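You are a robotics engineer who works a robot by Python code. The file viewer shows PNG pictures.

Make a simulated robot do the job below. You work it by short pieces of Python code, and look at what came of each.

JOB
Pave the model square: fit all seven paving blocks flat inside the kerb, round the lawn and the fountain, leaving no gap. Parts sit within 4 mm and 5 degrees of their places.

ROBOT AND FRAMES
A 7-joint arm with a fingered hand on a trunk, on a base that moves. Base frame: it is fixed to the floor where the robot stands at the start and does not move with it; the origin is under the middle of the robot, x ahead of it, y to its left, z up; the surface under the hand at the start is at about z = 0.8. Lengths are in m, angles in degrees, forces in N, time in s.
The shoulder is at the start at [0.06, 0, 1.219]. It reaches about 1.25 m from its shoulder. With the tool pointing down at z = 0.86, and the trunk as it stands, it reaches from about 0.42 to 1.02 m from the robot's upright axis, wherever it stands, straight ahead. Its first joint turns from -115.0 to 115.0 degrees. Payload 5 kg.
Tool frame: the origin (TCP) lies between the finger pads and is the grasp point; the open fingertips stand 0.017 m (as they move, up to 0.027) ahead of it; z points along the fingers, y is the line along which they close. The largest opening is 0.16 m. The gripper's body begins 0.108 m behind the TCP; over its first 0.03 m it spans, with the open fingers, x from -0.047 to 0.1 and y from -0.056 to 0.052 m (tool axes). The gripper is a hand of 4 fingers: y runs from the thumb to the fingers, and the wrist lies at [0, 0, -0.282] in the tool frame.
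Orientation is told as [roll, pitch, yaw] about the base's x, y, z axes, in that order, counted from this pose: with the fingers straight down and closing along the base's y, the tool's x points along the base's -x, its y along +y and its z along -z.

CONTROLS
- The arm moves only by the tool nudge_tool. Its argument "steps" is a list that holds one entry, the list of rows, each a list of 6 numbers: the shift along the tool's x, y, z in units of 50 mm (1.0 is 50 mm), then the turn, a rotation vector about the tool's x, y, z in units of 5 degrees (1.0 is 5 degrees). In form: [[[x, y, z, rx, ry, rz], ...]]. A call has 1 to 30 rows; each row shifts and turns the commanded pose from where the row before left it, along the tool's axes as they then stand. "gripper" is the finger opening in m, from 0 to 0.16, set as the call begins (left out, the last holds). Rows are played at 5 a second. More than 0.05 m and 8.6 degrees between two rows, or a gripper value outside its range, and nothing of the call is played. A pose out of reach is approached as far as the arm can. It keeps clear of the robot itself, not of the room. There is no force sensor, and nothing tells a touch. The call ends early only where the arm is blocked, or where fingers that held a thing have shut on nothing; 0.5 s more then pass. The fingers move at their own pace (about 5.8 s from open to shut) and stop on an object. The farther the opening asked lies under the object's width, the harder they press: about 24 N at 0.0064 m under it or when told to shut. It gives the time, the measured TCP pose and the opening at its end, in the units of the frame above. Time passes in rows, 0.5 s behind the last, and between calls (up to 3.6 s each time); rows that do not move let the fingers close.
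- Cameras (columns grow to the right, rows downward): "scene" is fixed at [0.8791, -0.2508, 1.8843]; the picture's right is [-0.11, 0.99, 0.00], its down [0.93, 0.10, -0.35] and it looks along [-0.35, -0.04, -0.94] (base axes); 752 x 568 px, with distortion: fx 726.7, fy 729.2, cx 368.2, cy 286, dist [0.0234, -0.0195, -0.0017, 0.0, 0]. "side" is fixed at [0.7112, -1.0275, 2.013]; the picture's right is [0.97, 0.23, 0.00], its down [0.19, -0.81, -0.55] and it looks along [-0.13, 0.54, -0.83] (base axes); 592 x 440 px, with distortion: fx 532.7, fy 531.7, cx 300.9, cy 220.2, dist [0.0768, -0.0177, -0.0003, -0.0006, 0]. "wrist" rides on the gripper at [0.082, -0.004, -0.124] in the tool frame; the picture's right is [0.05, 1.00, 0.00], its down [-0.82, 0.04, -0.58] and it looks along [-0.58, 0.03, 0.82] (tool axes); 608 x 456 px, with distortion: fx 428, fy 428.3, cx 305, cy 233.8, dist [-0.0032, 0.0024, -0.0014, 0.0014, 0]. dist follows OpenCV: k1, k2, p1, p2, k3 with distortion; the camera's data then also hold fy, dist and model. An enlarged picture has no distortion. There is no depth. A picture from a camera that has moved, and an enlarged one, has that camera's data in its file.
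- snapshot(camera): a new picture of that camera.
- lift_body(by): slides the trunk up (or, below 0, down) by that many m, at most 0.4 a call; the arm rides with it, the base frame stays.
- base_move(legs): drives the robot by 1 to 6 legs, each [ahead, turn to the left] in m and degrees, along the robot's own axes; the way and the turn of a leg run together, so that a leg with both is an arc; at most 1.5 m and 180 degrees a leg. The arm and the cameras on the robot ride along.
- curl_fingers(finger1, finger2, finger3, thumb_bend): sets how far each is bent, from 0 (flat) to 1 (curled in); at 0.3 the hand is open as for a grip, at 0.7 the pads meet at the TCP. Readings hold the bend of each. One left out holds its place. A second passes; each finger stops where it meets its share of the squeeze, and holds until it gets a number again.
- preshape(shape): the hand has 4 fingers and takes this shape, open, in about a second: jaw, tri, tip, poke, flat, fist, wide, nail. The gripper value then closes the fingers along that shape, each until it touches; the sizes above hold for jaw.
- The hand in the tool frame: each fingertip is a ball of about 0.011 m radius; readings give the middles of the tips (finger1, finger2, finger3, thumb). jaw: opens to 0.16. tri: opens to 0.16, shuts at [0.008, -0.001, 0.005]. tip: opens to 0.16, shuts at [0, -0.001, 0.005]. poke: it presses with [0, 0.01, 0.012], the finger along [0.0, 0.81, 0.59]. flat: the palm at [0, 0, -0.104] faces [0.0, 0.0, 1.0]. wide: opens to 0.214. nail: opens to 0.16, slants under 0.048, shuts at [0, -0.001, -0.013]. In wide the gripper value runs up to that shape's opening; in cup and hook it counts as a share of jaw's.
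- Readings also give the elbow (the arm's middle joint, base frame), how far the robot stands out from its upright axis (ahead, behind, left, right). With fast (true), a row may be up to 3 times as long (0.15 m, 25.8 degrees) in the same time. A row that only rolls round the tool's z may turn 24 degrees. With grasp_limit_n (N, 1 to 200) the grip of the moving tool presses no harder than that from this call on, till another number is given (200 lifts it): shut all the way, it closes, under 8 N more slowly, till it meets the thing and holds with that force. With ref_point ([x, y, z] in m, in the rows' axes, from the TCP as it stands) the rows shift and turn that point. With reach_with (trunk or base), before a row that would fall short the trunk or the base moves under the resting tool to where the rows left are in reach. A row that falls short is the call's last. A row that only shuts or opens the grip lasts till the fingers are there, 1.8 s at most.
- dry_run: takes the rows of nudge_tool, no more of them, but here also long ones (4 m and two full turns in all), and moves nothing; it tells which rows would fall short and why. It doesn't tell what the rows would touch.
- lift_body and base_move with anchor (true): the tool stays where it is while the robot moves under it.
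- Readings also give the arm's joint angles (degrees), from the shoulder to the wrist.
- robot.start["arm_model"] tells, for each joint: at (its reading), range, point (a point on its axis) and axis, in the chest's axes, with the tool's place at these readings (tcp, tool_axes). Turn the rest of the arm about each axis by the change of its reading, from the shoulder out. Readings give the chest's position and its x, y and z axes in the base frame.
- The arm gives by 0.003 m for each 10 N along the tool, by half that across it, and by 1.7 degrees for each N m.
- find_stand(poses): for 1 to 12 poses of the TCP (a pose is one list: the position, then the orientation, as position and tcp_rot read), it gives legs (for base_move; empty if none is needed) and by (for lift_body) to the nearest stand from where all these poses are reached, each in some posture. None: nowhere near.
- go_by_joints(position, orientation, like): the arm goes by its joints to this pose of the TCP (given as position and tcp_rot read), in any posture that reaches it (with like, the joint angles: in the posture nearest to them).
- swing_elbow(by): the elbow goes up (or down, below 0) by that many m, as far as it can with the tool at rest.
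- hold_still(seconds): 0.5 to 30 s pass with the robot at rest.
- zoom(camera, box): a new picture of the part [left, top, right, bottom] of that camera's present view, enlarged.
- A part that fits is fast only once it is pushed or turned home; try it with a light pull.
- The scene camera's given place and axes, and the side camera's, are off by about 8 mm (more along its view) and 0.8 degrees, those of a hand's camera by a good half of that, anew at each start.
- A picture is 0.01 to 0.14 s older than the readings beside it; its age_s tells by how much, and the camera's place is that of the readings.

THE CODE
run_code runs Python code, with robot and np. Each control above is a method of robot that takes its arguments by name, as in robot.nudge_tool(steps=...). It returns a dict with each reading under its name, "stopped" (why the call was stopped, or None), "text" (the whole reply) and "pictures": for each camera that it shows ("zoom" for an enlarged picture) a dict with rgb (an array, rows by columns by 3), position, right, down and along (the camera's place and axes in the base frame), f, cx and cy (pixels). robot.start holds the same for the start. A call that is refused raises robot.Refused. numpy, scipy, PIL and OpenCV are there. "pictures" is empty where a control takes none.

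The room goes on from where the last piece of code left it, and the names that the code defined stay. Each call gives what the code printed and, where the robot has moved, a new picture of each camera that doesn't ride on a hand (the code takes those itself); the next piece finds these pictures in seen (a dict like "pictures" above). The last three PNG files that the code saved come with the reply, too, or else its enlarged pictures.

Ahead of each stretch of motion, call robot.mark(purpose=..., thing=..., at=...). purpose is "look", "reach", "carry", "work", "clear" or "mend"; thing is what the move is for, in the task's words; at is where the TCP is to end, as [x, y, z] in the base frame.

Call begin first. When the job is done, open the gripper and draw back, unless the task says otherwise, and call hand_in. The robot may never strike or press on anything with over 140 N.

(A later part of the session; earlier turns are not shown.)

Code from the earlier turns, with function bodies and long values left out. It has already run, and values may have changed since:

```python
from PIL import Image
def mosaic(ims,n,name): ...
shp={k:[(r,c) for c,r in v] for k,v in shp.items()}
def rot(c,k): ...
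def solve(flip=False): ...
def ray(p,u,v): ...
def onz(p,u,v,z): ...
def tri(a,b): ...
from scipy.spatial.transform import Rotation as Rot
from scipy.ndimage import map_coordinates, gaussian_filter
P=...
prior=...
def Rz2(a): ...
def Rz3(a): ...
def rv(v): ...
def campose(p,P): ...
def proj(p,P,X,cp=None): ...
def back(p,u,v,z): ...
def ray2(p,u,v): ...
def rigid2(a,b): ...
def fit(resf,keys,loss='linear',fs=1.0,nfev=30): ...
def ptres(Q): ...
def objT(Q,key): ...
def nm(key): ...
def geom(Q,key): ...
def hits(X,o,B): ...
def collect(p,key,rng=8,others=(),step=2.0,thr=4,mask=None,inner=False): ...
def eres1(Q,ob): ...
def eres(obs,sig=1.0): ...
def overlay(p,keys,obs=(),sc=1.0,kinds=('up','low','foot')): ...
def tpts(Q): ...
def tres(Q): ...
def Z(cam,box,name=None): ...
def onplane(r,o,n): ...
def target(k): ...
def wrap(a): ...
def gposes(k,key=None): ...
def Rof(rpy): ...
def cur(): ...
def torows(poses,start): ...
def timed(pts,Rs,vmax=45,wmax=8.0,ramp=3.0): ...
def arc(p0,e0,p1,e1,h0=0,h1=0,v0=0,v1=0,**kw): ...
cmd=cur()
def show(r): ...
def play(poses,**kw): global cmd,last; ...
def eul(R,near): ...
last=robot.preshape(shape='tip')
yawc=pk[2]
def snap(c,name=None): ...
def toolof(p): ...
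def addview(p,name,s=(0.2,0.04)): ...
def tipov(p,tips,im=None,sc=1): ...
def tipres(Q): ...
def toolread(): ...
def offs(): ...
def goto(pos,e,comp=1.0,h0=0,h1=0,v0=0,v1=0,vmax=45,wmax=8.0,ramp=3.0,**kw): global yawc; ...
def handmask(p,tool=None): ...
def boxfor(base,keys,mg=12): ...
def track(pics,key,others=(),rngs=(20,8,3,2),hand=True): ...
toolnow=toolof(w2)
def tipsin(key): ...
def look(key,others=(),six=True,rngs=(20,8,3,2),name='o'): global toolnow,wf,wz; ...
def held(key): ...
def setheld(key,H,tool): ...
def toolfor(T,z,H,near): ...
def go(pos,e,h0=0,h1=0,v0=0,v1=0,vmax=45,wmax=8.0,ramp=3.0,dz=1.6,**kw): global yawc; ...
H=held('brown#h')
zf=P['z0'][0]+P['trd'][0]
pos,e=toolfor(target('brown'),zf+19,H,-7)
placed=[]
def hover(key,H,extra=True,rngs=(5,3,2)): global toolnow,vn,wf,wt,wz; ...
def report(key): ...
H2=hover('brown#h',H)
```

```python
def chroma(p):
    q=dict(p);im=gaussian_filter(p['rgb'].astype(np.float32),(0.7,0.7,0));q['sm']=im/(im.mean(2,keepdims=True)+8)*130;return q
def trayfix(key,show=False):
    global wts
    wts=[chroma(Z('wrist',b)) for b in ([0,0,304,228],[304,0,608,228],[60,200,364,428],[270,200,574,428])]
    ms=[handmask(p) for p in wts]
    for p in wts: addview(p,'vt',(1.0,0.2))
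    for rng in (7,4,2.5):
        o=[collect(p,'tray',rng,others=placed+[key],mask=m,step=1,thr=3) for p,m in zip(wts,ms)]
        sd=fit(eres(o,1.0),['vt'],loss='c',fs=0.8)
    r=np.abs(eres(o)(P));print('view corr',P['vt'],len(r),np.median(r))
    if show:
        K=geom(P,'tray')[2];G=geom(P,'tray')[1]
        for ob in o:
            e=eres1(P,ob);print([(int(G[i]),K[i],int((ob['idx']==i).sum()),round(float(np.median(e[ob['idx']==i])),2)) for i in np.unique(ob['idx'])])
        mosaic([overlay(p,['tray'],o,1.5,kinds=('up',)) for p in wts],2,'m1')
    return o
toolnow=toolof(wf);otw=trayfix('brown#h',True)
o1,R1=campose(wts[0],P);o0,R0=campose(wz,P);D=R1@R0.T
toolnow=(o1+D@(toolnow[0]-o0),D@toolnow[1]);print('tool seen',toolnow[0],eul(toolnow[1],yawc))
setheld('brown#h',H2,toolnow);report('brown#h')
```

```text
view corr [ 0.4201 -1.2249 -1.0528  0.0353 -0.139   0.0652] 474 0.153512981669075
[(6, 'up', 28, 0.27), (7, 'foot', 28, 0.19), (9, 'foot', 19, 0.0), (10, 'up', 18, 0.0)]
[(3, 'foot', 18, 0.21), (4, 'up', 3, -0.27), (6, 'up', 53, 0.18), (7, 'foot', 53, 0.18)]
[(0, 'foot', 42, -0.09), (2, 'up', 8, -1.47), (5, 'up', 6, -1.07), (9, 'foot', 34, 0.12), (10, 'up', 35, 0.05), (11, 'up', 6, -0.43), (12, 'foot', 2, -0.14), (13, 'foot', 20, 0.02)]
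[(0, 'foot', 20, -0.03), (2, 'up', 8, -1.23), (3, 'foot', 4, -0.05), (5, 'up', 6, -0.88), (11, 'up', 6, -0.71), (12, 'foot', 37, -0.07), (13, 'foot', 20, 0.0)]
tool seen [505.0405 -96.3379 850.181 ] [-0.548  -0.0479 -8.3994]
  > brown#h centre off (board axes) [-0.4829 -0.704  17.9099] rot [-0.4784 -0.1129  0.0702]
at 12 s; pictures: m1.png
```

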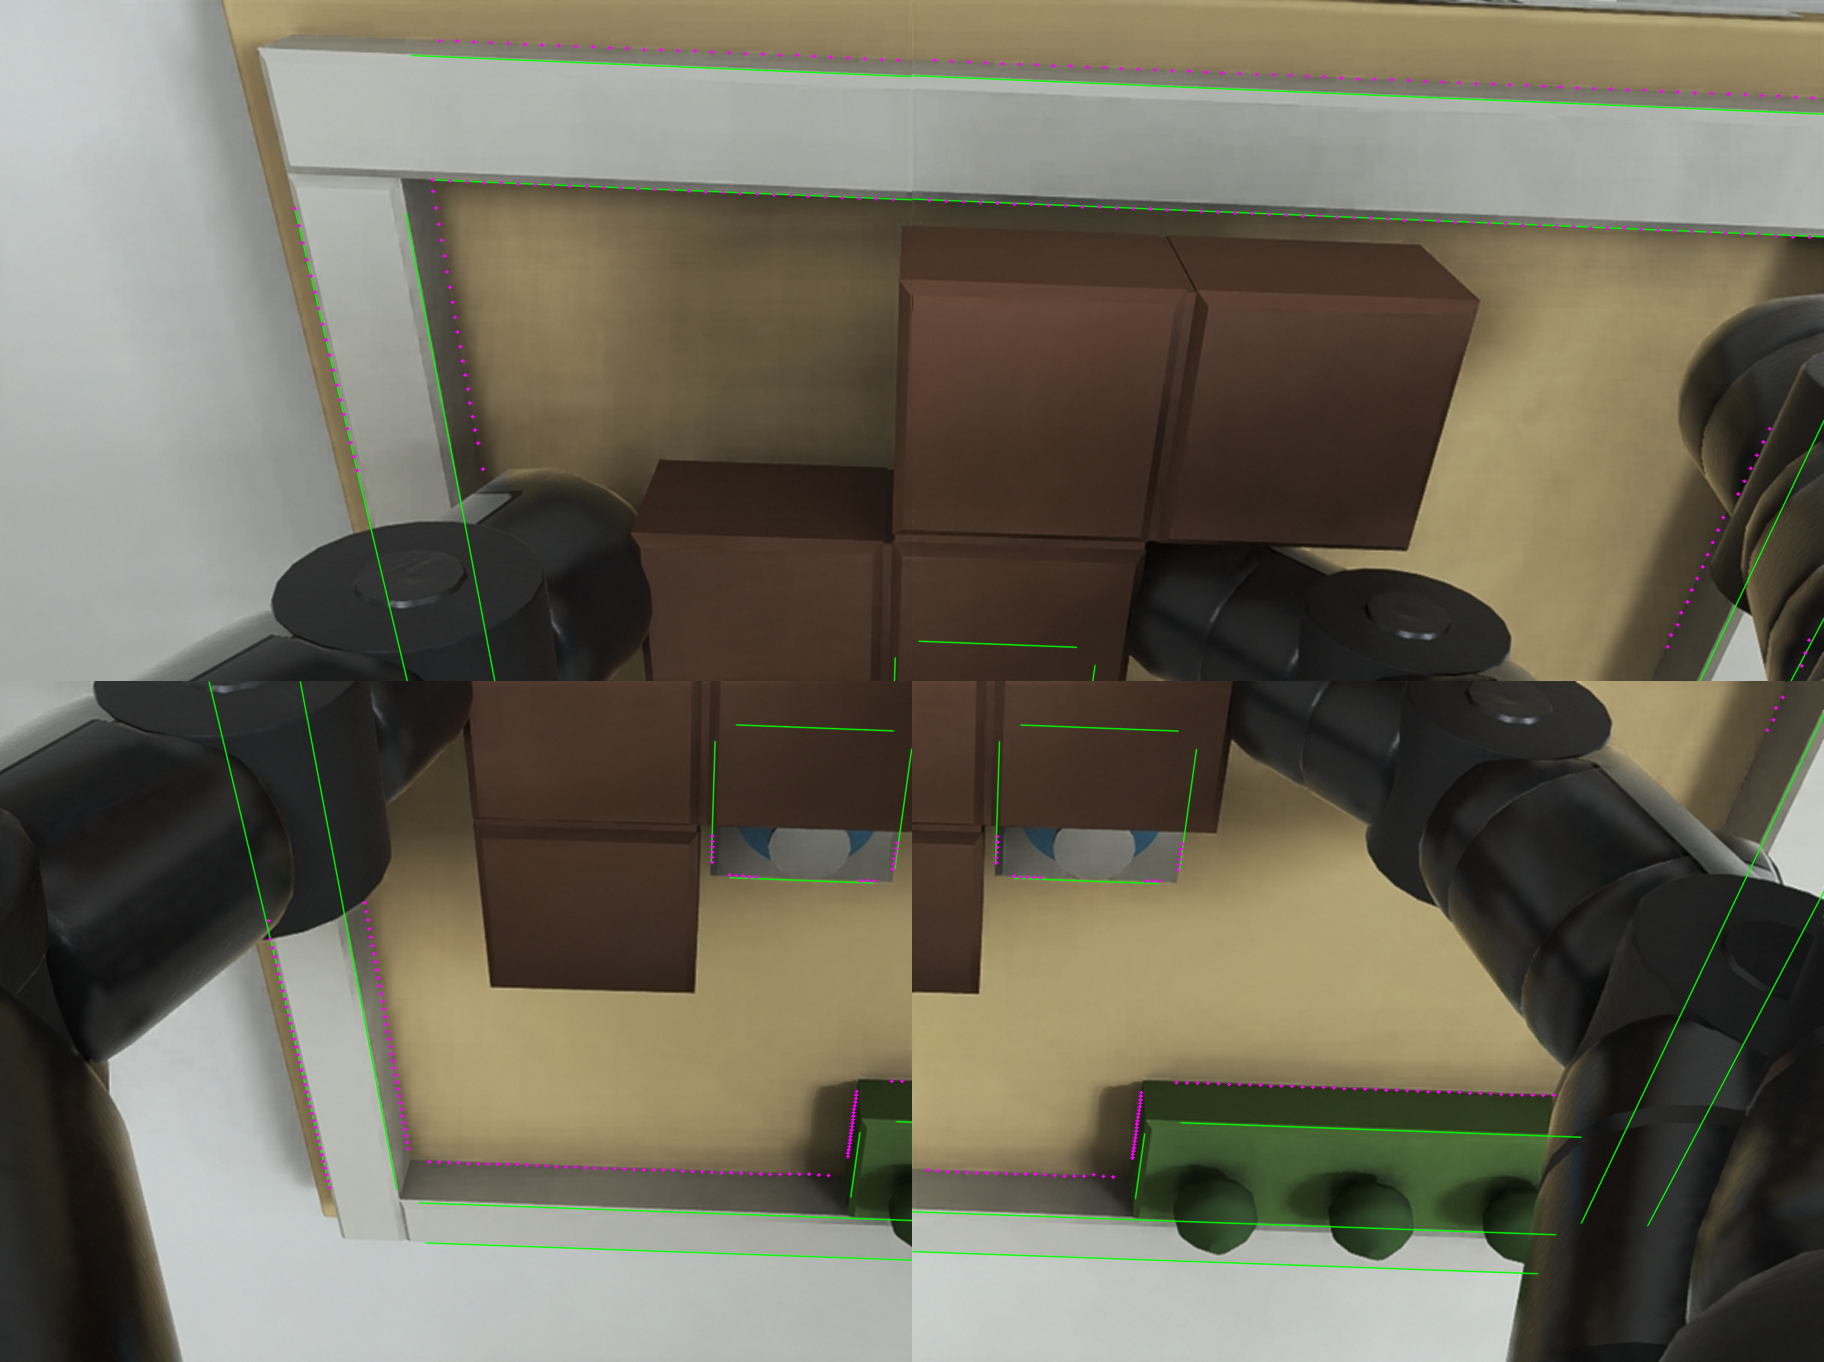

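```python
def hover(key,H,extra=True,rngs=(5,3,2)):
    global toolnow,wz,wf
    wf=snap('wrist');toolnow=toolof(wf);print('tool read',toolnow[0],eul(toolnow[1],yawc),'cmd',cmd[0],eul(cmd[1],yawc))
    setheld(key,H,toolnow)
    wz=Z('wrist',boxfor(wf,[key]));ob=track([wz],key,placed+['tray'],rngs);H2=held(key)
    print('in-hand change',H2[1]-H[1],np.degrees(Rot.from_matrix(H2[0]@H[0].T).as_rotvec()),'tips',tipsin(key).ravel())
    im1=overlay(wz,[key],ob,1.2)
    o=trayfix(key)
    o1,R1=campose(wts[0],P);o0,R0=campose(wz,P);D=R1@R0.T
    toolnow=(o1+D@(toolnow[0]-o0),D@toolnow[1]);print('tool seen',toolnow[0],eul(toolnow[1],yawc))
    setheld(key,H2,toolnow);report(key);tipsboard()
    wf['vk']='vt'
    ims=[im1,overlay(wf,['tray',key]+placed,(),1.2,kinds=('up',))]
    if extra:
        k2=nm(key)+'#x';P[k2]=P[key].copy();prior[k2]=(P[key].copy(),np.array([3,3,2,3,.3,.3]))
        ex=[Z(c,boxfor(dict(robot.start['pictures'][c],cam=c),[key],mg=30)) for c in('scene','side')]
        try:
            o2=track(ex,k2,placed+['tray'],(4,2));report(k2)
        except Exception as e_: print('fixed cams:',e_);o2=[]
        ims+=[overlay(p,[k2],o2,s,kinds=('up',)) for p,s in zip(ex,(0.96,1.23))]
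    mosaic(ims,2,'o');return H2
def tipsboard():
    R,t=objT(P,'tray');print('  tips on board (x,y,underside above floor)',[np.round(R.T@(toolnow[0]+toolnow[1]@(np.array(q)*1000)-t)-[0,0,P['trd'][0]+r],1).tolist() for q,r in zip(last['fingertips'],(10.5,10.5,10.5,12.6))])
def lower(key,zend,bias=(0,0),tilt=1.0,n=5,**kw):
    global yawc
    R,t=objT(P,key);T=target(nm(key));c=np.r_[np.mean(shp[nm(key)],0)*P['blk'][0],0]
    v=Rot.from_matrix(Rz3(T[2])@R.T).as_rotvec()*[tilt,tilt,1];D=Rot.from_rotvec(v).as_matrix()
    cw_=R@c+t;goal=Rz3(T[2])@c+np.r_[T[:2]+Rz2(P['tray'][2])@np.array(bias),zf+zend]
    d=goal+D@(toolnow[0]-cw_)-toolnow[0];print('shift',d,'turn',np.degrees(v))
    poses=[]
    for i in range(1,n+1):
        a=min(1,i/min(n,2));s=i/n;s=3*s*s-2*s**3
        poses.append((cmd[0]+d*[a,a,s],Rot.from_rotvec(v*a).as_matrix()@cmd[1]))
    return play(poses,**kw)
lower('brown#h',0.3,tilt=0.5)
H3=hover('brown#h',H2)
```

```text
shift [  0.5709   0.541  -17.6414] turn [ 0.2445  0.0249 -0.0702]
5 rows
t 13.0 pos [0.5064, -0.0977, 0.8335] rot [-0.2, -0.4, -8.3] w 0.0536 stopped None
 tips [[0.0304, 0.095, 0.0041], [-0.0004, 0.0351, 0.0059], [-0.0306, 0.0949, 0.0041], [-0.0002, -0.0417, 0.0034]] J [19.3, 41.1, 7.9, 132.6, -41.2, 8.1, -54.1]
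 meas-cmd [ 0.2285 -2.4309 -1.4744] [-0.1726 -0.1023  0.2463]
tool read [506.7024 -97.1764 833.1673] [ 0.0038 -0.3277 -8.3092] cmd [506.1715 -95.2691 834.9744] [-0.0443 -0.2735 -8.5472]
brown#h [487.8996 -50.8997 -97.3051 811.0039  -0.2825  -0.013 ] sd [0.202  0.0809 0.0707 0.1655 0.2244 0.3158] n [93] med 0.06 inl 1.00
in-hand change [ 0.183  -0.1436 -0.1148] [ 0.3529  0.3471 -0.0116] tips [ 8.5017 25.5969 16.2052 85.2976 24.0388 18.327 ]
view corr [ 1.0371 -0.6919 -0.226  -0.0104 -0.1087 -0.0137] 482 0.17217608510844684
tool seen [506.1027 -96.3704 832.9648] [-0.0918 -0.3434 -8.361 ]
  > brown#h centre off (board axes) [ 0.5076 -0.5588  0.9345] rot [-0.3743 -0.0632  0.1188]
  tips on board (x,y,underside above floor) [[-78.9, 66.4, 8.0], [-49.0, 6.1, 6.5], [-17.9, 65.4, 8.3], [-50.4, -70.7, 7.0]]
brown#x [487.6664 -50.1771 -97.3726 811.6628  -0.306   -0.0387] sd [0.491  0.3822 0.4031 0.5134 0.2395 0.2955] n [40, 16] med 0.07 inl 1.00
  > brown#x centre off (board axes) [ 0.8271 -0.5858  1.8332] rot [-0.2984 -0.078   0.1036]
at 13 s; pictures: scene, side, o.png
```

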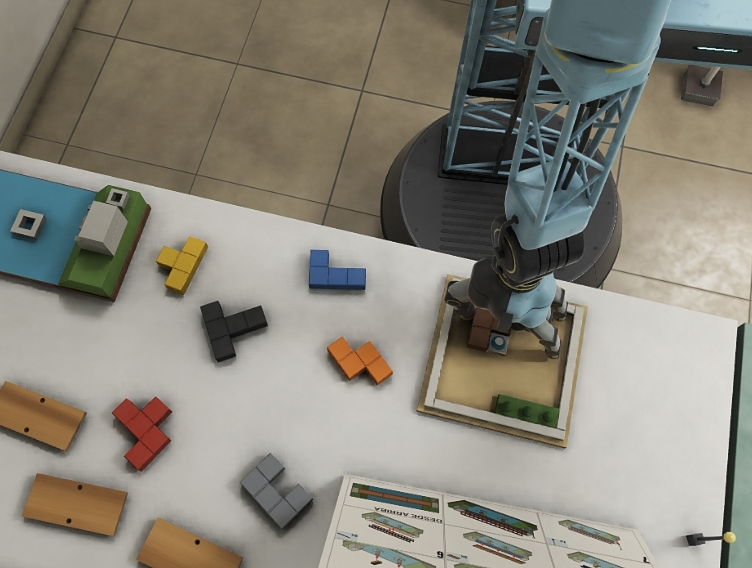

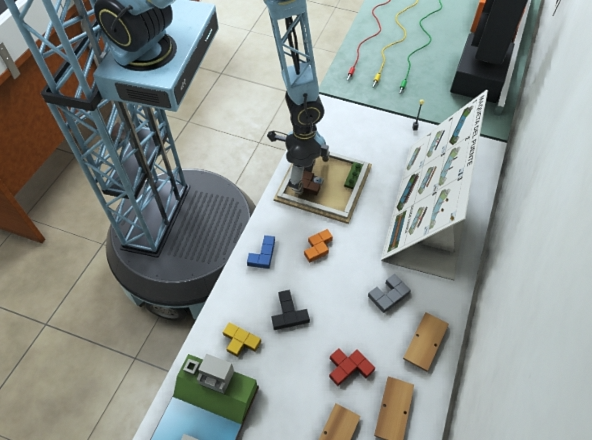

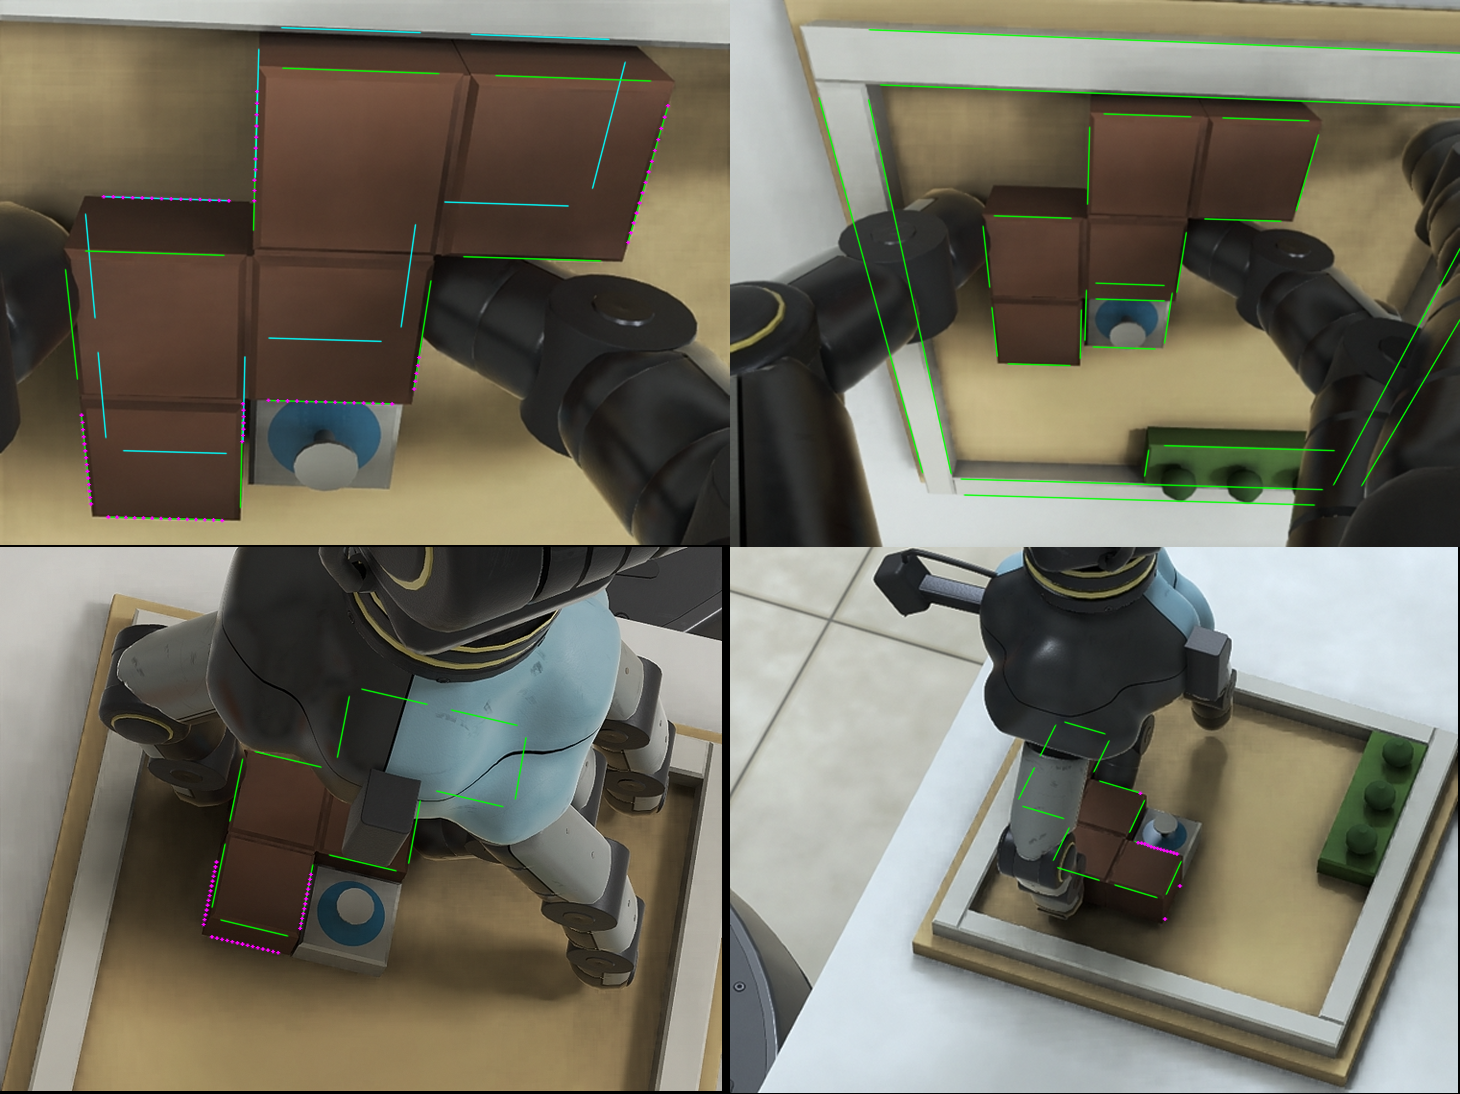

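```python
robot.mark(purpose='clear',thing='brown paving block',at=[cmd[0][0]/1000,cmd[0][1]/1000,0.87])
play([cmd],gripper=0.067)
toolnow=toolread();tipsboard();print(last['bend'])
```

```text
1 rows
t 14.5 pos [0.5063, -0.0968, 0.8323] rot [-0.2, -0.5, -8.4] w 0.0673 stopped None
 tips [[0.0303, 0.1233, -0.0138], [-0.0002, 0.0441, 0.007], [-0.0302, 0.1227, -0.0139], [0.0003, -0.0465, 0.0046]] J [19.2, 41.1, 7.9, 132.7, -41.2, 8.0, -54.0]
 meas-cmd [ 0.1285 -1.5309 -2.6744] [-0.1874 -0.201   0.1461]
  tips on board (x,y,underside above floor) [[-76.6, 94.5, 26.6], [-47.1, 14.8, 6.1], [-16.1, 93.0, 27.2], [-49.1, -75.8, 6.5]]
[0.03, 0.53, 0.03, 0.53]
at 15 s; pictures: scene, side
```

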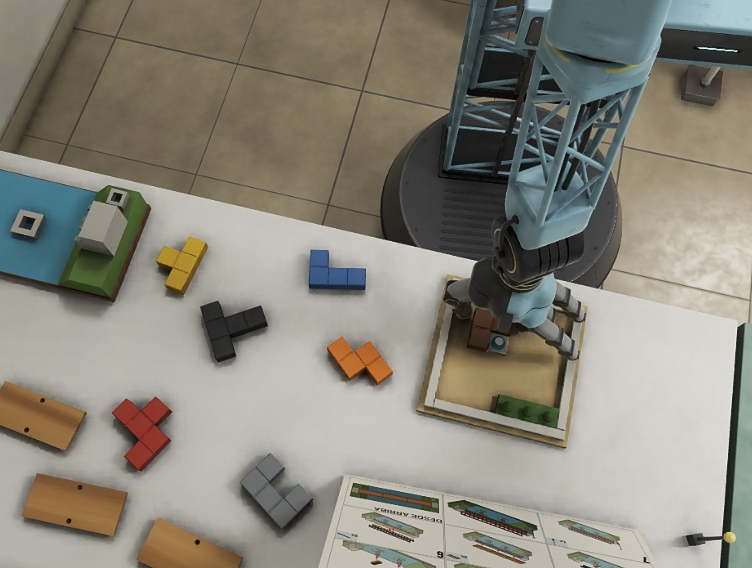

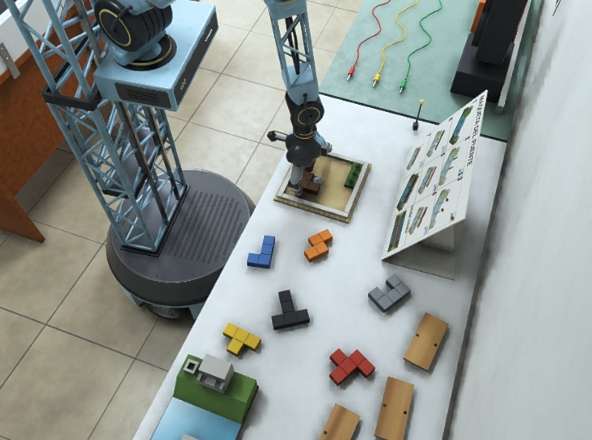

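```python
def rise(dz=30,**kw):
    return play([(cmd[0]+[0,0,dz*s],cmd[1]) for s in (0.2,0.65,1)],**kw)
def pickpose(k,z=823.0,roll=0):
    pk,pl=gposes(k);e=[roll,0,pk[2]];return np.r_[pk[:2],z]+Rof(e)@[0,1.5,0],e
def check(keys=None,name='c'):
    pics=[Z('scene',[410,270,600,450]),Z('side',[270,135,380,225])];ob=[]
    for k in keys or placed:
        ob+=track(pics,k,placed+['tray'],(3,2,1.5),hand=True);report(k)
    mosaic([overlay(pics[0],[],ob,1.2),overlay(pics[1],[],ob,1.53)],2,name)
rise(28)
pos,e=pickpose('blue')
robot.mark(purpose='reach',thing='blue paving block',at=list(pos/1000))
go(pos,e,h0=25,h1=50,v1=25,vmax=36,gripper=0.108)
P['brown@t']=target('brown');placed.append('brown@t')
P['blue#1']=P['blue'].copy();ob=look('blue#1',rngs=(10,4,2));print(P['blue'])
check()
```

```text
3 rows
t 15.6 pos [0.5064, -0.0949, 0.8612] rot [-0.2, -0.5, -8.3] w 0.0673 stopped None
 tips [[0.0297, 0.1244, -0.015], [-0.0002, 0.0441, 0.007], [-0.0303, 0.1242, -0.0142], [0.0003, -0.0465, 0.0046]] J [22.7, 37.7, 11.9, 133.4, -39.9, 11.6, -55.6]
 meas-cmd [ 0.2285  0.3691 -1.7744] [-0.1872 -0.2012  0.2461]
12 rows
t 18.5 pos [0.4578, -0.3447, 0.8267] rot [-0.3, 0.0, 4.9] w 0.105 stopped None
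 tips [[0.0297, 0.1244, -0.015], [0.0006, 0.0635, 0.0071], [-0.0303, 0.1242, -0.0142], [-0.0004, -0.0659, 0.0038]] J [58.0, 46.3, 20.1, 122.8, -50.1, 19.2, -90.3]
 meas-cmd [ 1.2457 -2.136   2.1   ] [-0.2988 -0.0264 -0.3007]
tool [ 458.7351 -343.172   826.834 ] [-0.0864  0.1066  4.985 ]
blue#1 [ 436.4732 -374.8592    5.0946] sd [0.0442 0.036  0.059 ] n [126] med 0.52 inl 0.94
tips in block [[ 24.4958  93.0755  19.6736]
 [ 25.2548 -36.3211  23.1668]]
[ 435.4879 -376.1408    5.2007]
brown@t [487.4921 -49.2844 262.6599] sd [0.0695 0.058  0.0789] n [125, 137] med 0.08 inl 1.00
  > brown@t centre off (board axes) [0.5587 0.2897 0.    ] rot [0.     0.     0.1361]
at 18 s; pictures: scene, side, o.png, c.png
```

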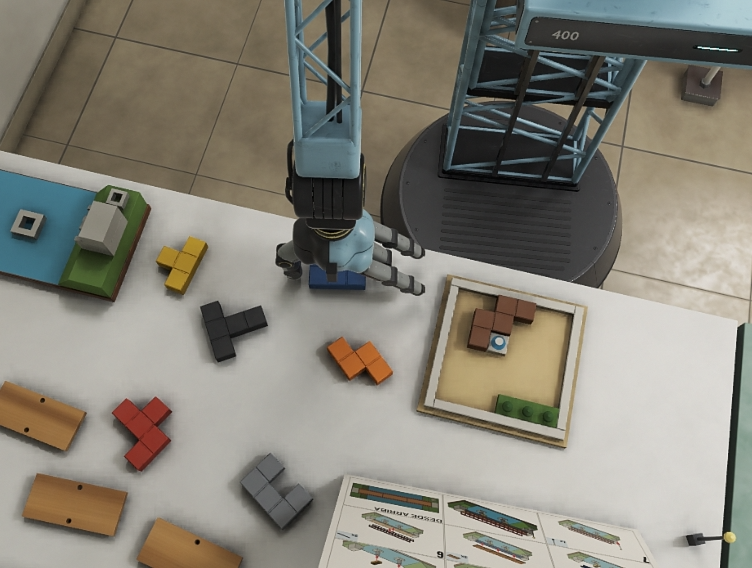

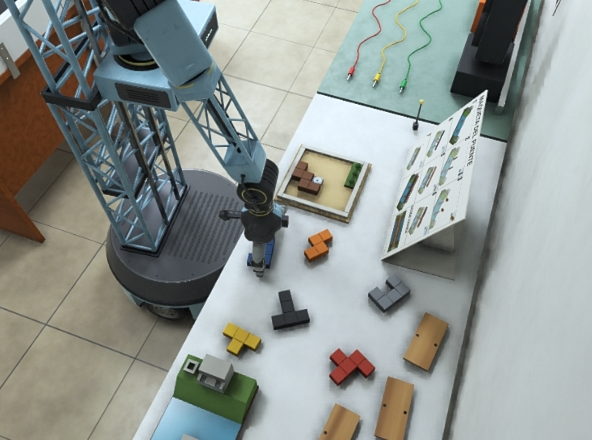

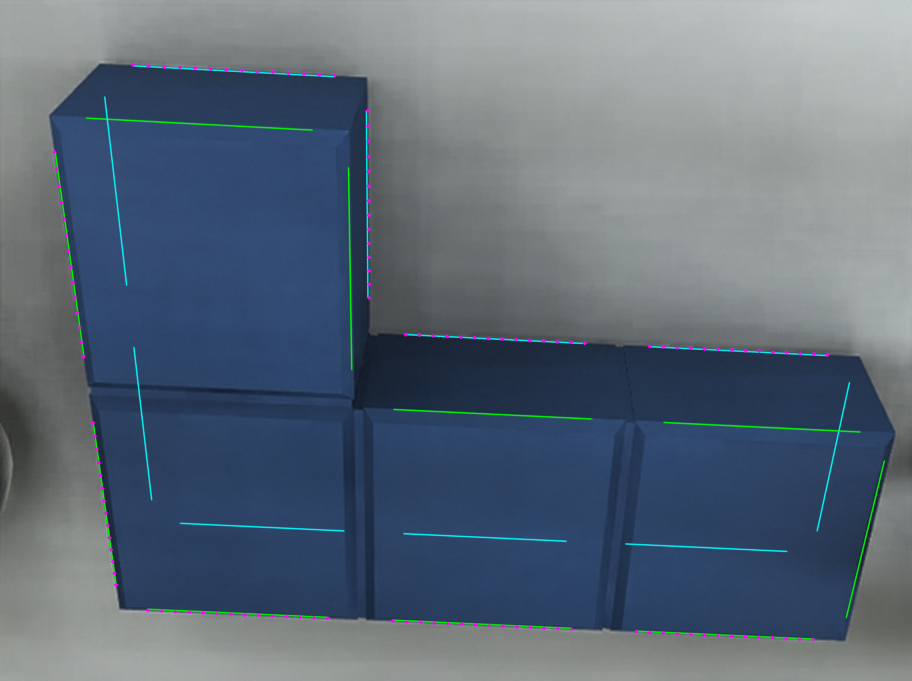

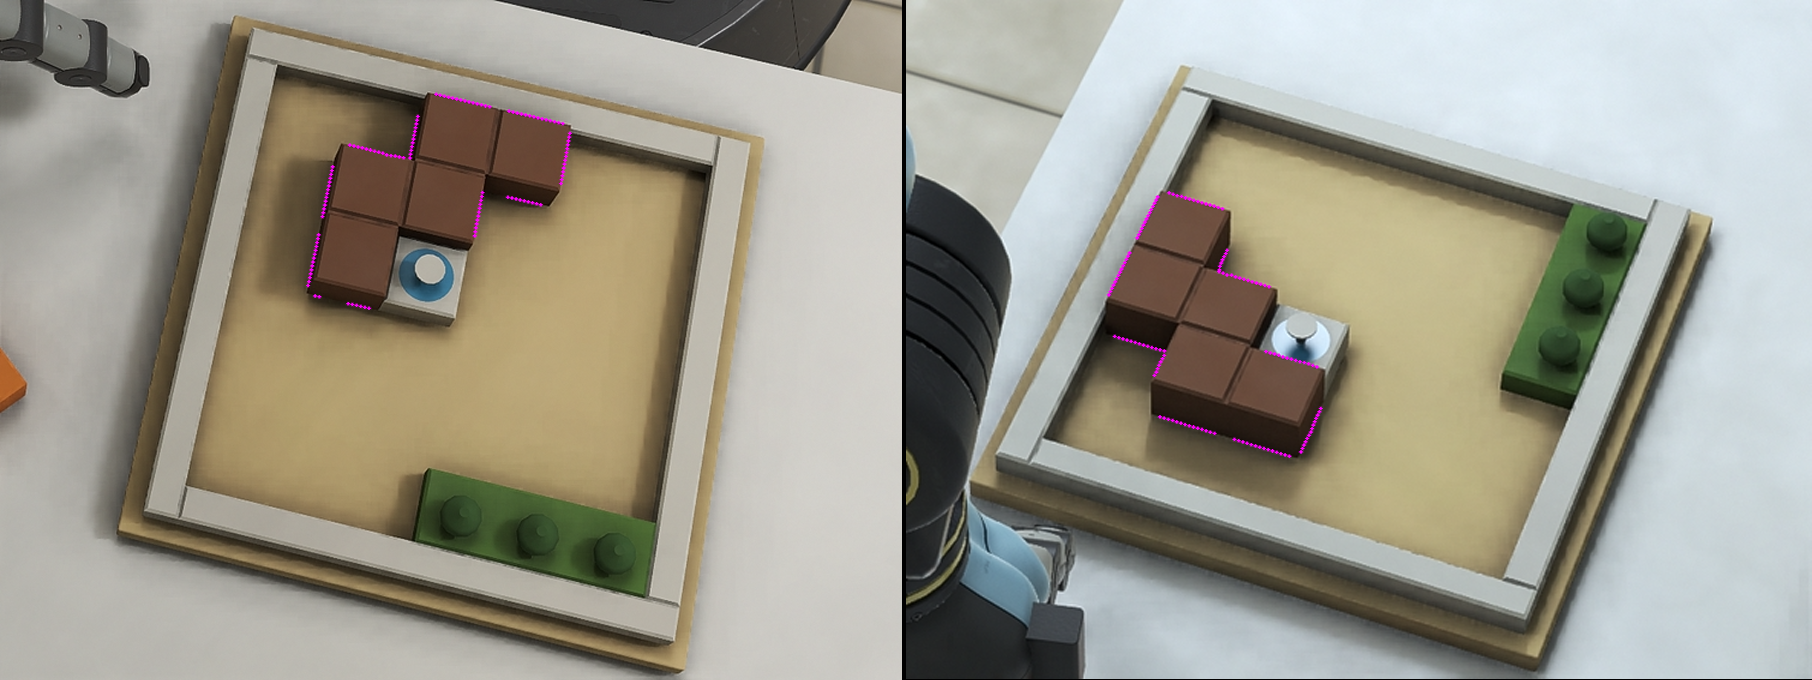

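```python
def seeblock(k,rngs=(10,4,2)):
    """fit the block lying on the table, correct the tool pose by it"""
    key=k+'#h';P[key]=np.r_[P[k],P['z0'],0,0];prior[key]=(P[key].copy(),np.array([99,99,99,99,.15,.15]))
    look(key,rngs=rngs);del prior[key];return tipsin(key)
tp=seeblock('blue')
def grab(k,tp,width,hth=19.0,lateral=0.,n=6,force=10):
    d=np.array([0,0,hth-tp[:,2].max()])+cmd[1][:,0]*lateral;print('settle',d)
    if np.linalg.norm(d)<0.8: play([cmd],gripper=width,grasp_limit_n=force)
    else: play([(cmd[0]+d,cmd[1])]*n,gripper=width,grasp_limit_n=force)
    print(last['bend']);look(k+'#h',rngs=(12,5,3,2));return held(k+'#h')
H=grab('blue',tp,0.081)
```

```text
tool [ 458.7351 -343.172   826.834 ] [-0.0864  0.1066  4.985 ]
blue#h [ 436.1575 -374.6933    5.2282  800.6719    0.051     0.0345] sd [0.0622 0.0269 0.0635 0.1227 0.1153 0.1382] n [140] med 0.10 inl 1.00
tips in block [[ 25.0024  92.8419  18.8932]
 [ 25.4578 -36.5528  22.5084]]
settle [ 0.      0.     -3.5084]
6 rows
t 20.1 pos [0.4577, -0.3451, 0.8215] rot [-0.3, 0.0, 4.9] w 0.0844 stopped None
 tips [[0.0297, 0.1209, -0.0099], [0.0, 0.0506, 0.0062], [-0.0298, 0.1217, -0.0117], [0.0008, -0.0563, 0.0042]] J [57.5, 46.6, 19.4, 122.7, -50.5, 18.6, -89.8]
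 meas-cmd [ 1.1457 -2.536   0.4084] [-0.2988 -0.0264 -0.3007]
[0.05, 0.5, 0.05, 0.48]
tool [ 459.0696 -343.9828  822.3777] [-0.1844  0.0024  5.0427]
blue#h [ 437.2942 -377.5871    5.2488  800.3321    0.0887    0.1938] sd [0.1719 0.054  0.1513 0.3974 0.2912 0.5274] n [121] med 0.07 inl 1.00
tips in block [[ 24.8893  82.0798  15.6113]
 [ 23.6971 -24.8051  18.1494]]
at 20 s; pictures: scene, side, o.png
```

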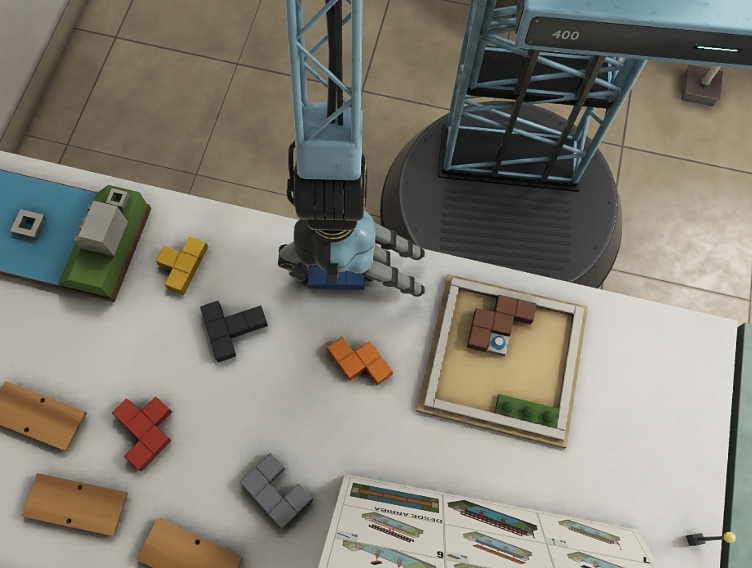

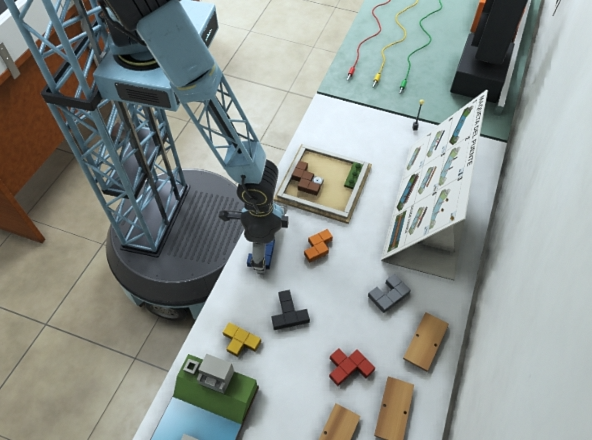

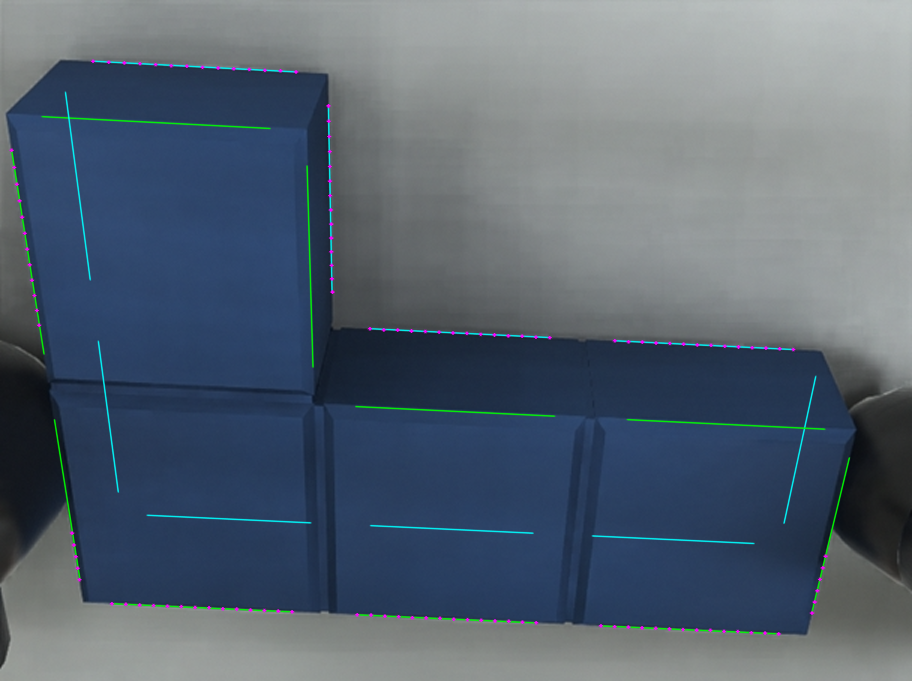

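```python
def carry(k,H,near,zh=29,h0=55,h1=30,v0=22,v1=12,vmax=38):
    pos,e=toolfor(target(k),zf+zh,H,near);print(pos,e)
    robot.mark(purpose='carry',thing=k+' paving block',at=[pos[0]/1000,pos[1]/1000,(pos[2]-zh+6)/1000])
    go(pos,e,h0=h0,h1=h1,v0=v0,v1=v1,vmax=vmax,dz=1.0);print(last['bend'])
    return hover(k+'#h',H)
H2=carry('blue',H,-97)
```

```text
[ 507.2105 -137.5782  861.117 ] [ -0.2898  -0.1828 -97.6821]
17 rows
t 24.0 pos [0.5081, -0.1381, 0.8608] rot [-0.2, -0.4, -97.4] w 0.098 stopped None
 tips [[0.0301, 0.1007, 0.0027], [0.0, 0.0506, 0.0062], [-0.03, 0.0955, 0.0063], [-0.0003, -0.0557, 0.004]] J [17.0, 37.8, 0.3, 131.5, -3.5, 11.0, -6.0]
 meas-cmd [ 0.8895 -0.5218 -1.317 ] [-0.2271 -0.0605  0.2825]
[0.22, 0.5, 0.27, 0.44]
tool read [ 507.5258 -137.4827  860.5087] [ -0.0996  -0.361  -97.2492] cmd [ 507.2105 -137.5782  862.117 ] [ -0.2898  -0.1828 -97.6821]
blue#h [ 479.1192 -109.0356  -97.1328  840.6011    0.1449    1.3403] sd [0.0864 0.1569 0.1431 0.3838 0.5383 0.1852] n [120] med 0.08 inl 1.00
in-hand change [ 0.1163 -0.2457 -2.3409] [1.5385 0.152  0.0825] tips [ 24.848   81.9649  15.5424  24.9173 -24.3582  15.4278]
view corr [-1.6617  0.5211  0.2993 -0.1072  0.4109 -0.2637] 58 0.46992963804975396
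tool seen [ 506.8466 -138.2862  860.7164] [  0.0843  -0.4565 -96.7956]
  > blue#h centre off (board axes) [-0.4451 -0.8984 30.205 ] rot [-0.1266  1.1634  0.7971]
  tips on board (x,y,underside above floor) [[56.5, -39.2, 37.4], [6.8, -69.9, 34.0], [52.0, -99.4, 34.2], [-99.5, -71.5, 34.0]]
blue#x [ 478.5611 -109.559   -97.2721  842.2205    0.0055    1.1448] sd [0.4373 1.5447 0.2708 2.0871 0.2973 0.2789] n [0, 78] med 0.09 inl 0.99
  > blue#x centre off (board axes) [-0.4632 -0.5538 31.7788] rot [-0.1415  1.1361  0.2041]
at 24 s; pictures: scene, side, o.png
```

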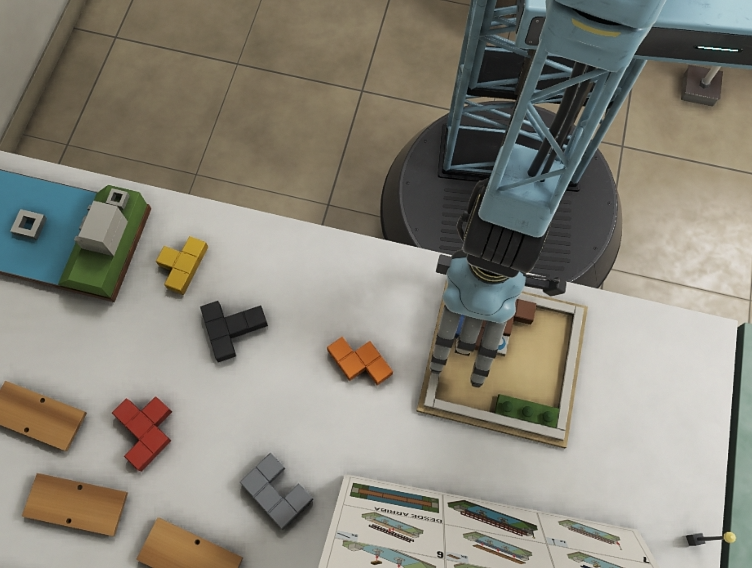

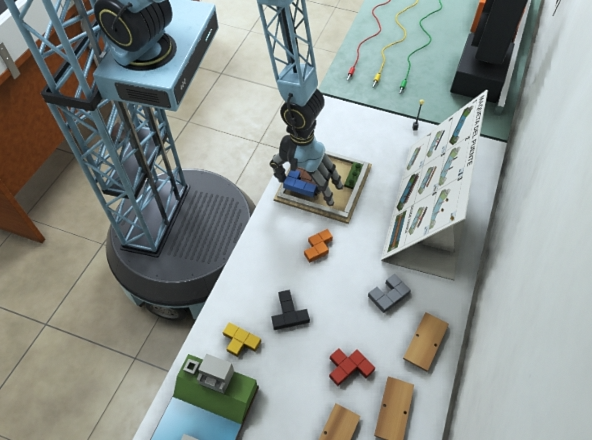

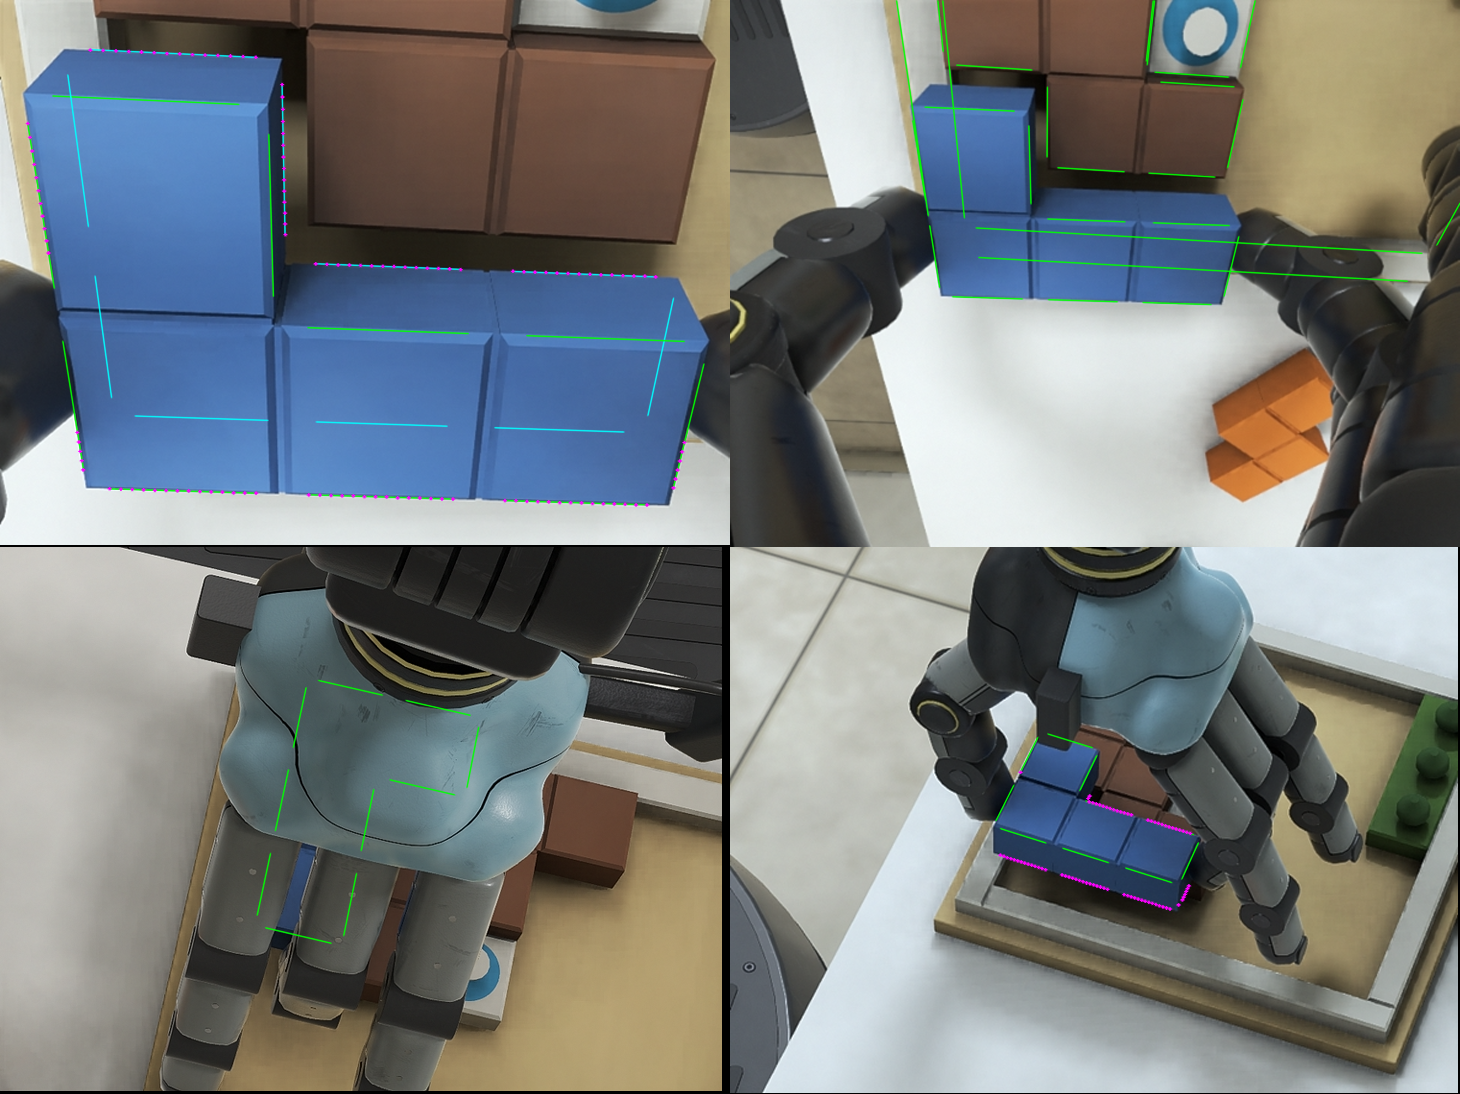

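```python
ontable=['orange','grey','yellow','red','black']
def trayfix(key,show=False):
    global wts
    raw=[Z('wrist',b) for b in ([0,0,304,228],[304,0,608,228],[60,200,364,428],[270,200,574,428])]
    for p in raw: addview(p,'vt',(0.8,0.15))
    wts=[chroma(p) for p in raw];ms=[handmask(p) for p in wts];oth=placed+[key,'tray']
    for rng in (7,4,2.5):
        o=[collect(p,'tray',rng,others=oth,mask=m,step=1,thr=3) for p,m in zip(wts,ms)]
        o+=[collect(p,k,rng,others=oth,mask=m,step=2) for p,m in zip(raw,ms) for k in placed+[k for k in ontable if k!=nm(key)]]
        o=[x for x in o if len(x['idx'])]
        sd=fit(eres(o,1.0),['vt'],loss='c',fs=0.8)
    r=np.abs(eres(o)(P));print('view corr',P['vt'],len(r),'med %.2f inl %.2f'%(np.median(r),np.mean(r<1)))
    if show: mosaic([overlay(p,['tray']+placed,[dict(x,p=p) for x in o if x['p']['rgb'] is p['rgb']],1.3,kinds=('up',)) for p in raw],2,'m1')
    return o
H2=hover('blue#h',H2)
toolnow_=toolnow;_=trayfix('blue#h',True)
```

```text
tool read [ 507.5258 -137.4827  860.5087] [ -0.0996  -0.361  -97.2492] cmd [ 507.2105 -137.5782  862.117 ] [ -0.2898  -0.1828 -97.6821]
blue#h [ 479.1065 -109.0549  -97.1203  840.5673    0.1035    1.3378] sd [0.0868 0.1584 0.1445 0.3874 0.5434 0.1876] n [120] med 0.06 inl 1.00
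in-hand change [-0.0205 -0.0101  0.0339] [-0.0078 -0.0405 -0.0128] tips [ 24.8555  81.9712  15.5479  24.9025 -24.352   15.4474]
view corr [-0.4827  0.4451  0.2328 -0.0955 -0.0919 -0.0507] 192 med 0.42 inl 0.77
tool seen [ 506.7408 -138.137   860.7223] [ -0.1987  -0.4618 -97.2604]
  > blue#h centre off (board axes) [-0.6585 -0.7079 30.2412] rot [-0.1681  1.4392  0.3428]
  tips on board (x,y,underside above floor) [[56.6, -39.9, 36.9], [6.6, -70.2, 33.8], [51.6, -100.0, 33.8], [-99.7, -70.9, 34.3]]
blue#x [ 478.4247 -109.4735  -97.1154  842.1123   -0.0028    1.3886] sd [0.4384 1.5467 0.2731 2.0898 0.2975 0.2804] n [0, 78] med 0.10 inl 0.99
  > blue#x centre off (board axes) [-0.55   -0.4251 31.5897] rot [-0.1792  1.377   0.3608]
view corr [-0.487   0.4554  0.2345 -0.0924 -0.0883 -0.0541] 190 med 0.43 inl 0.76
at 24 s; pictures: o.png, m1.png
```

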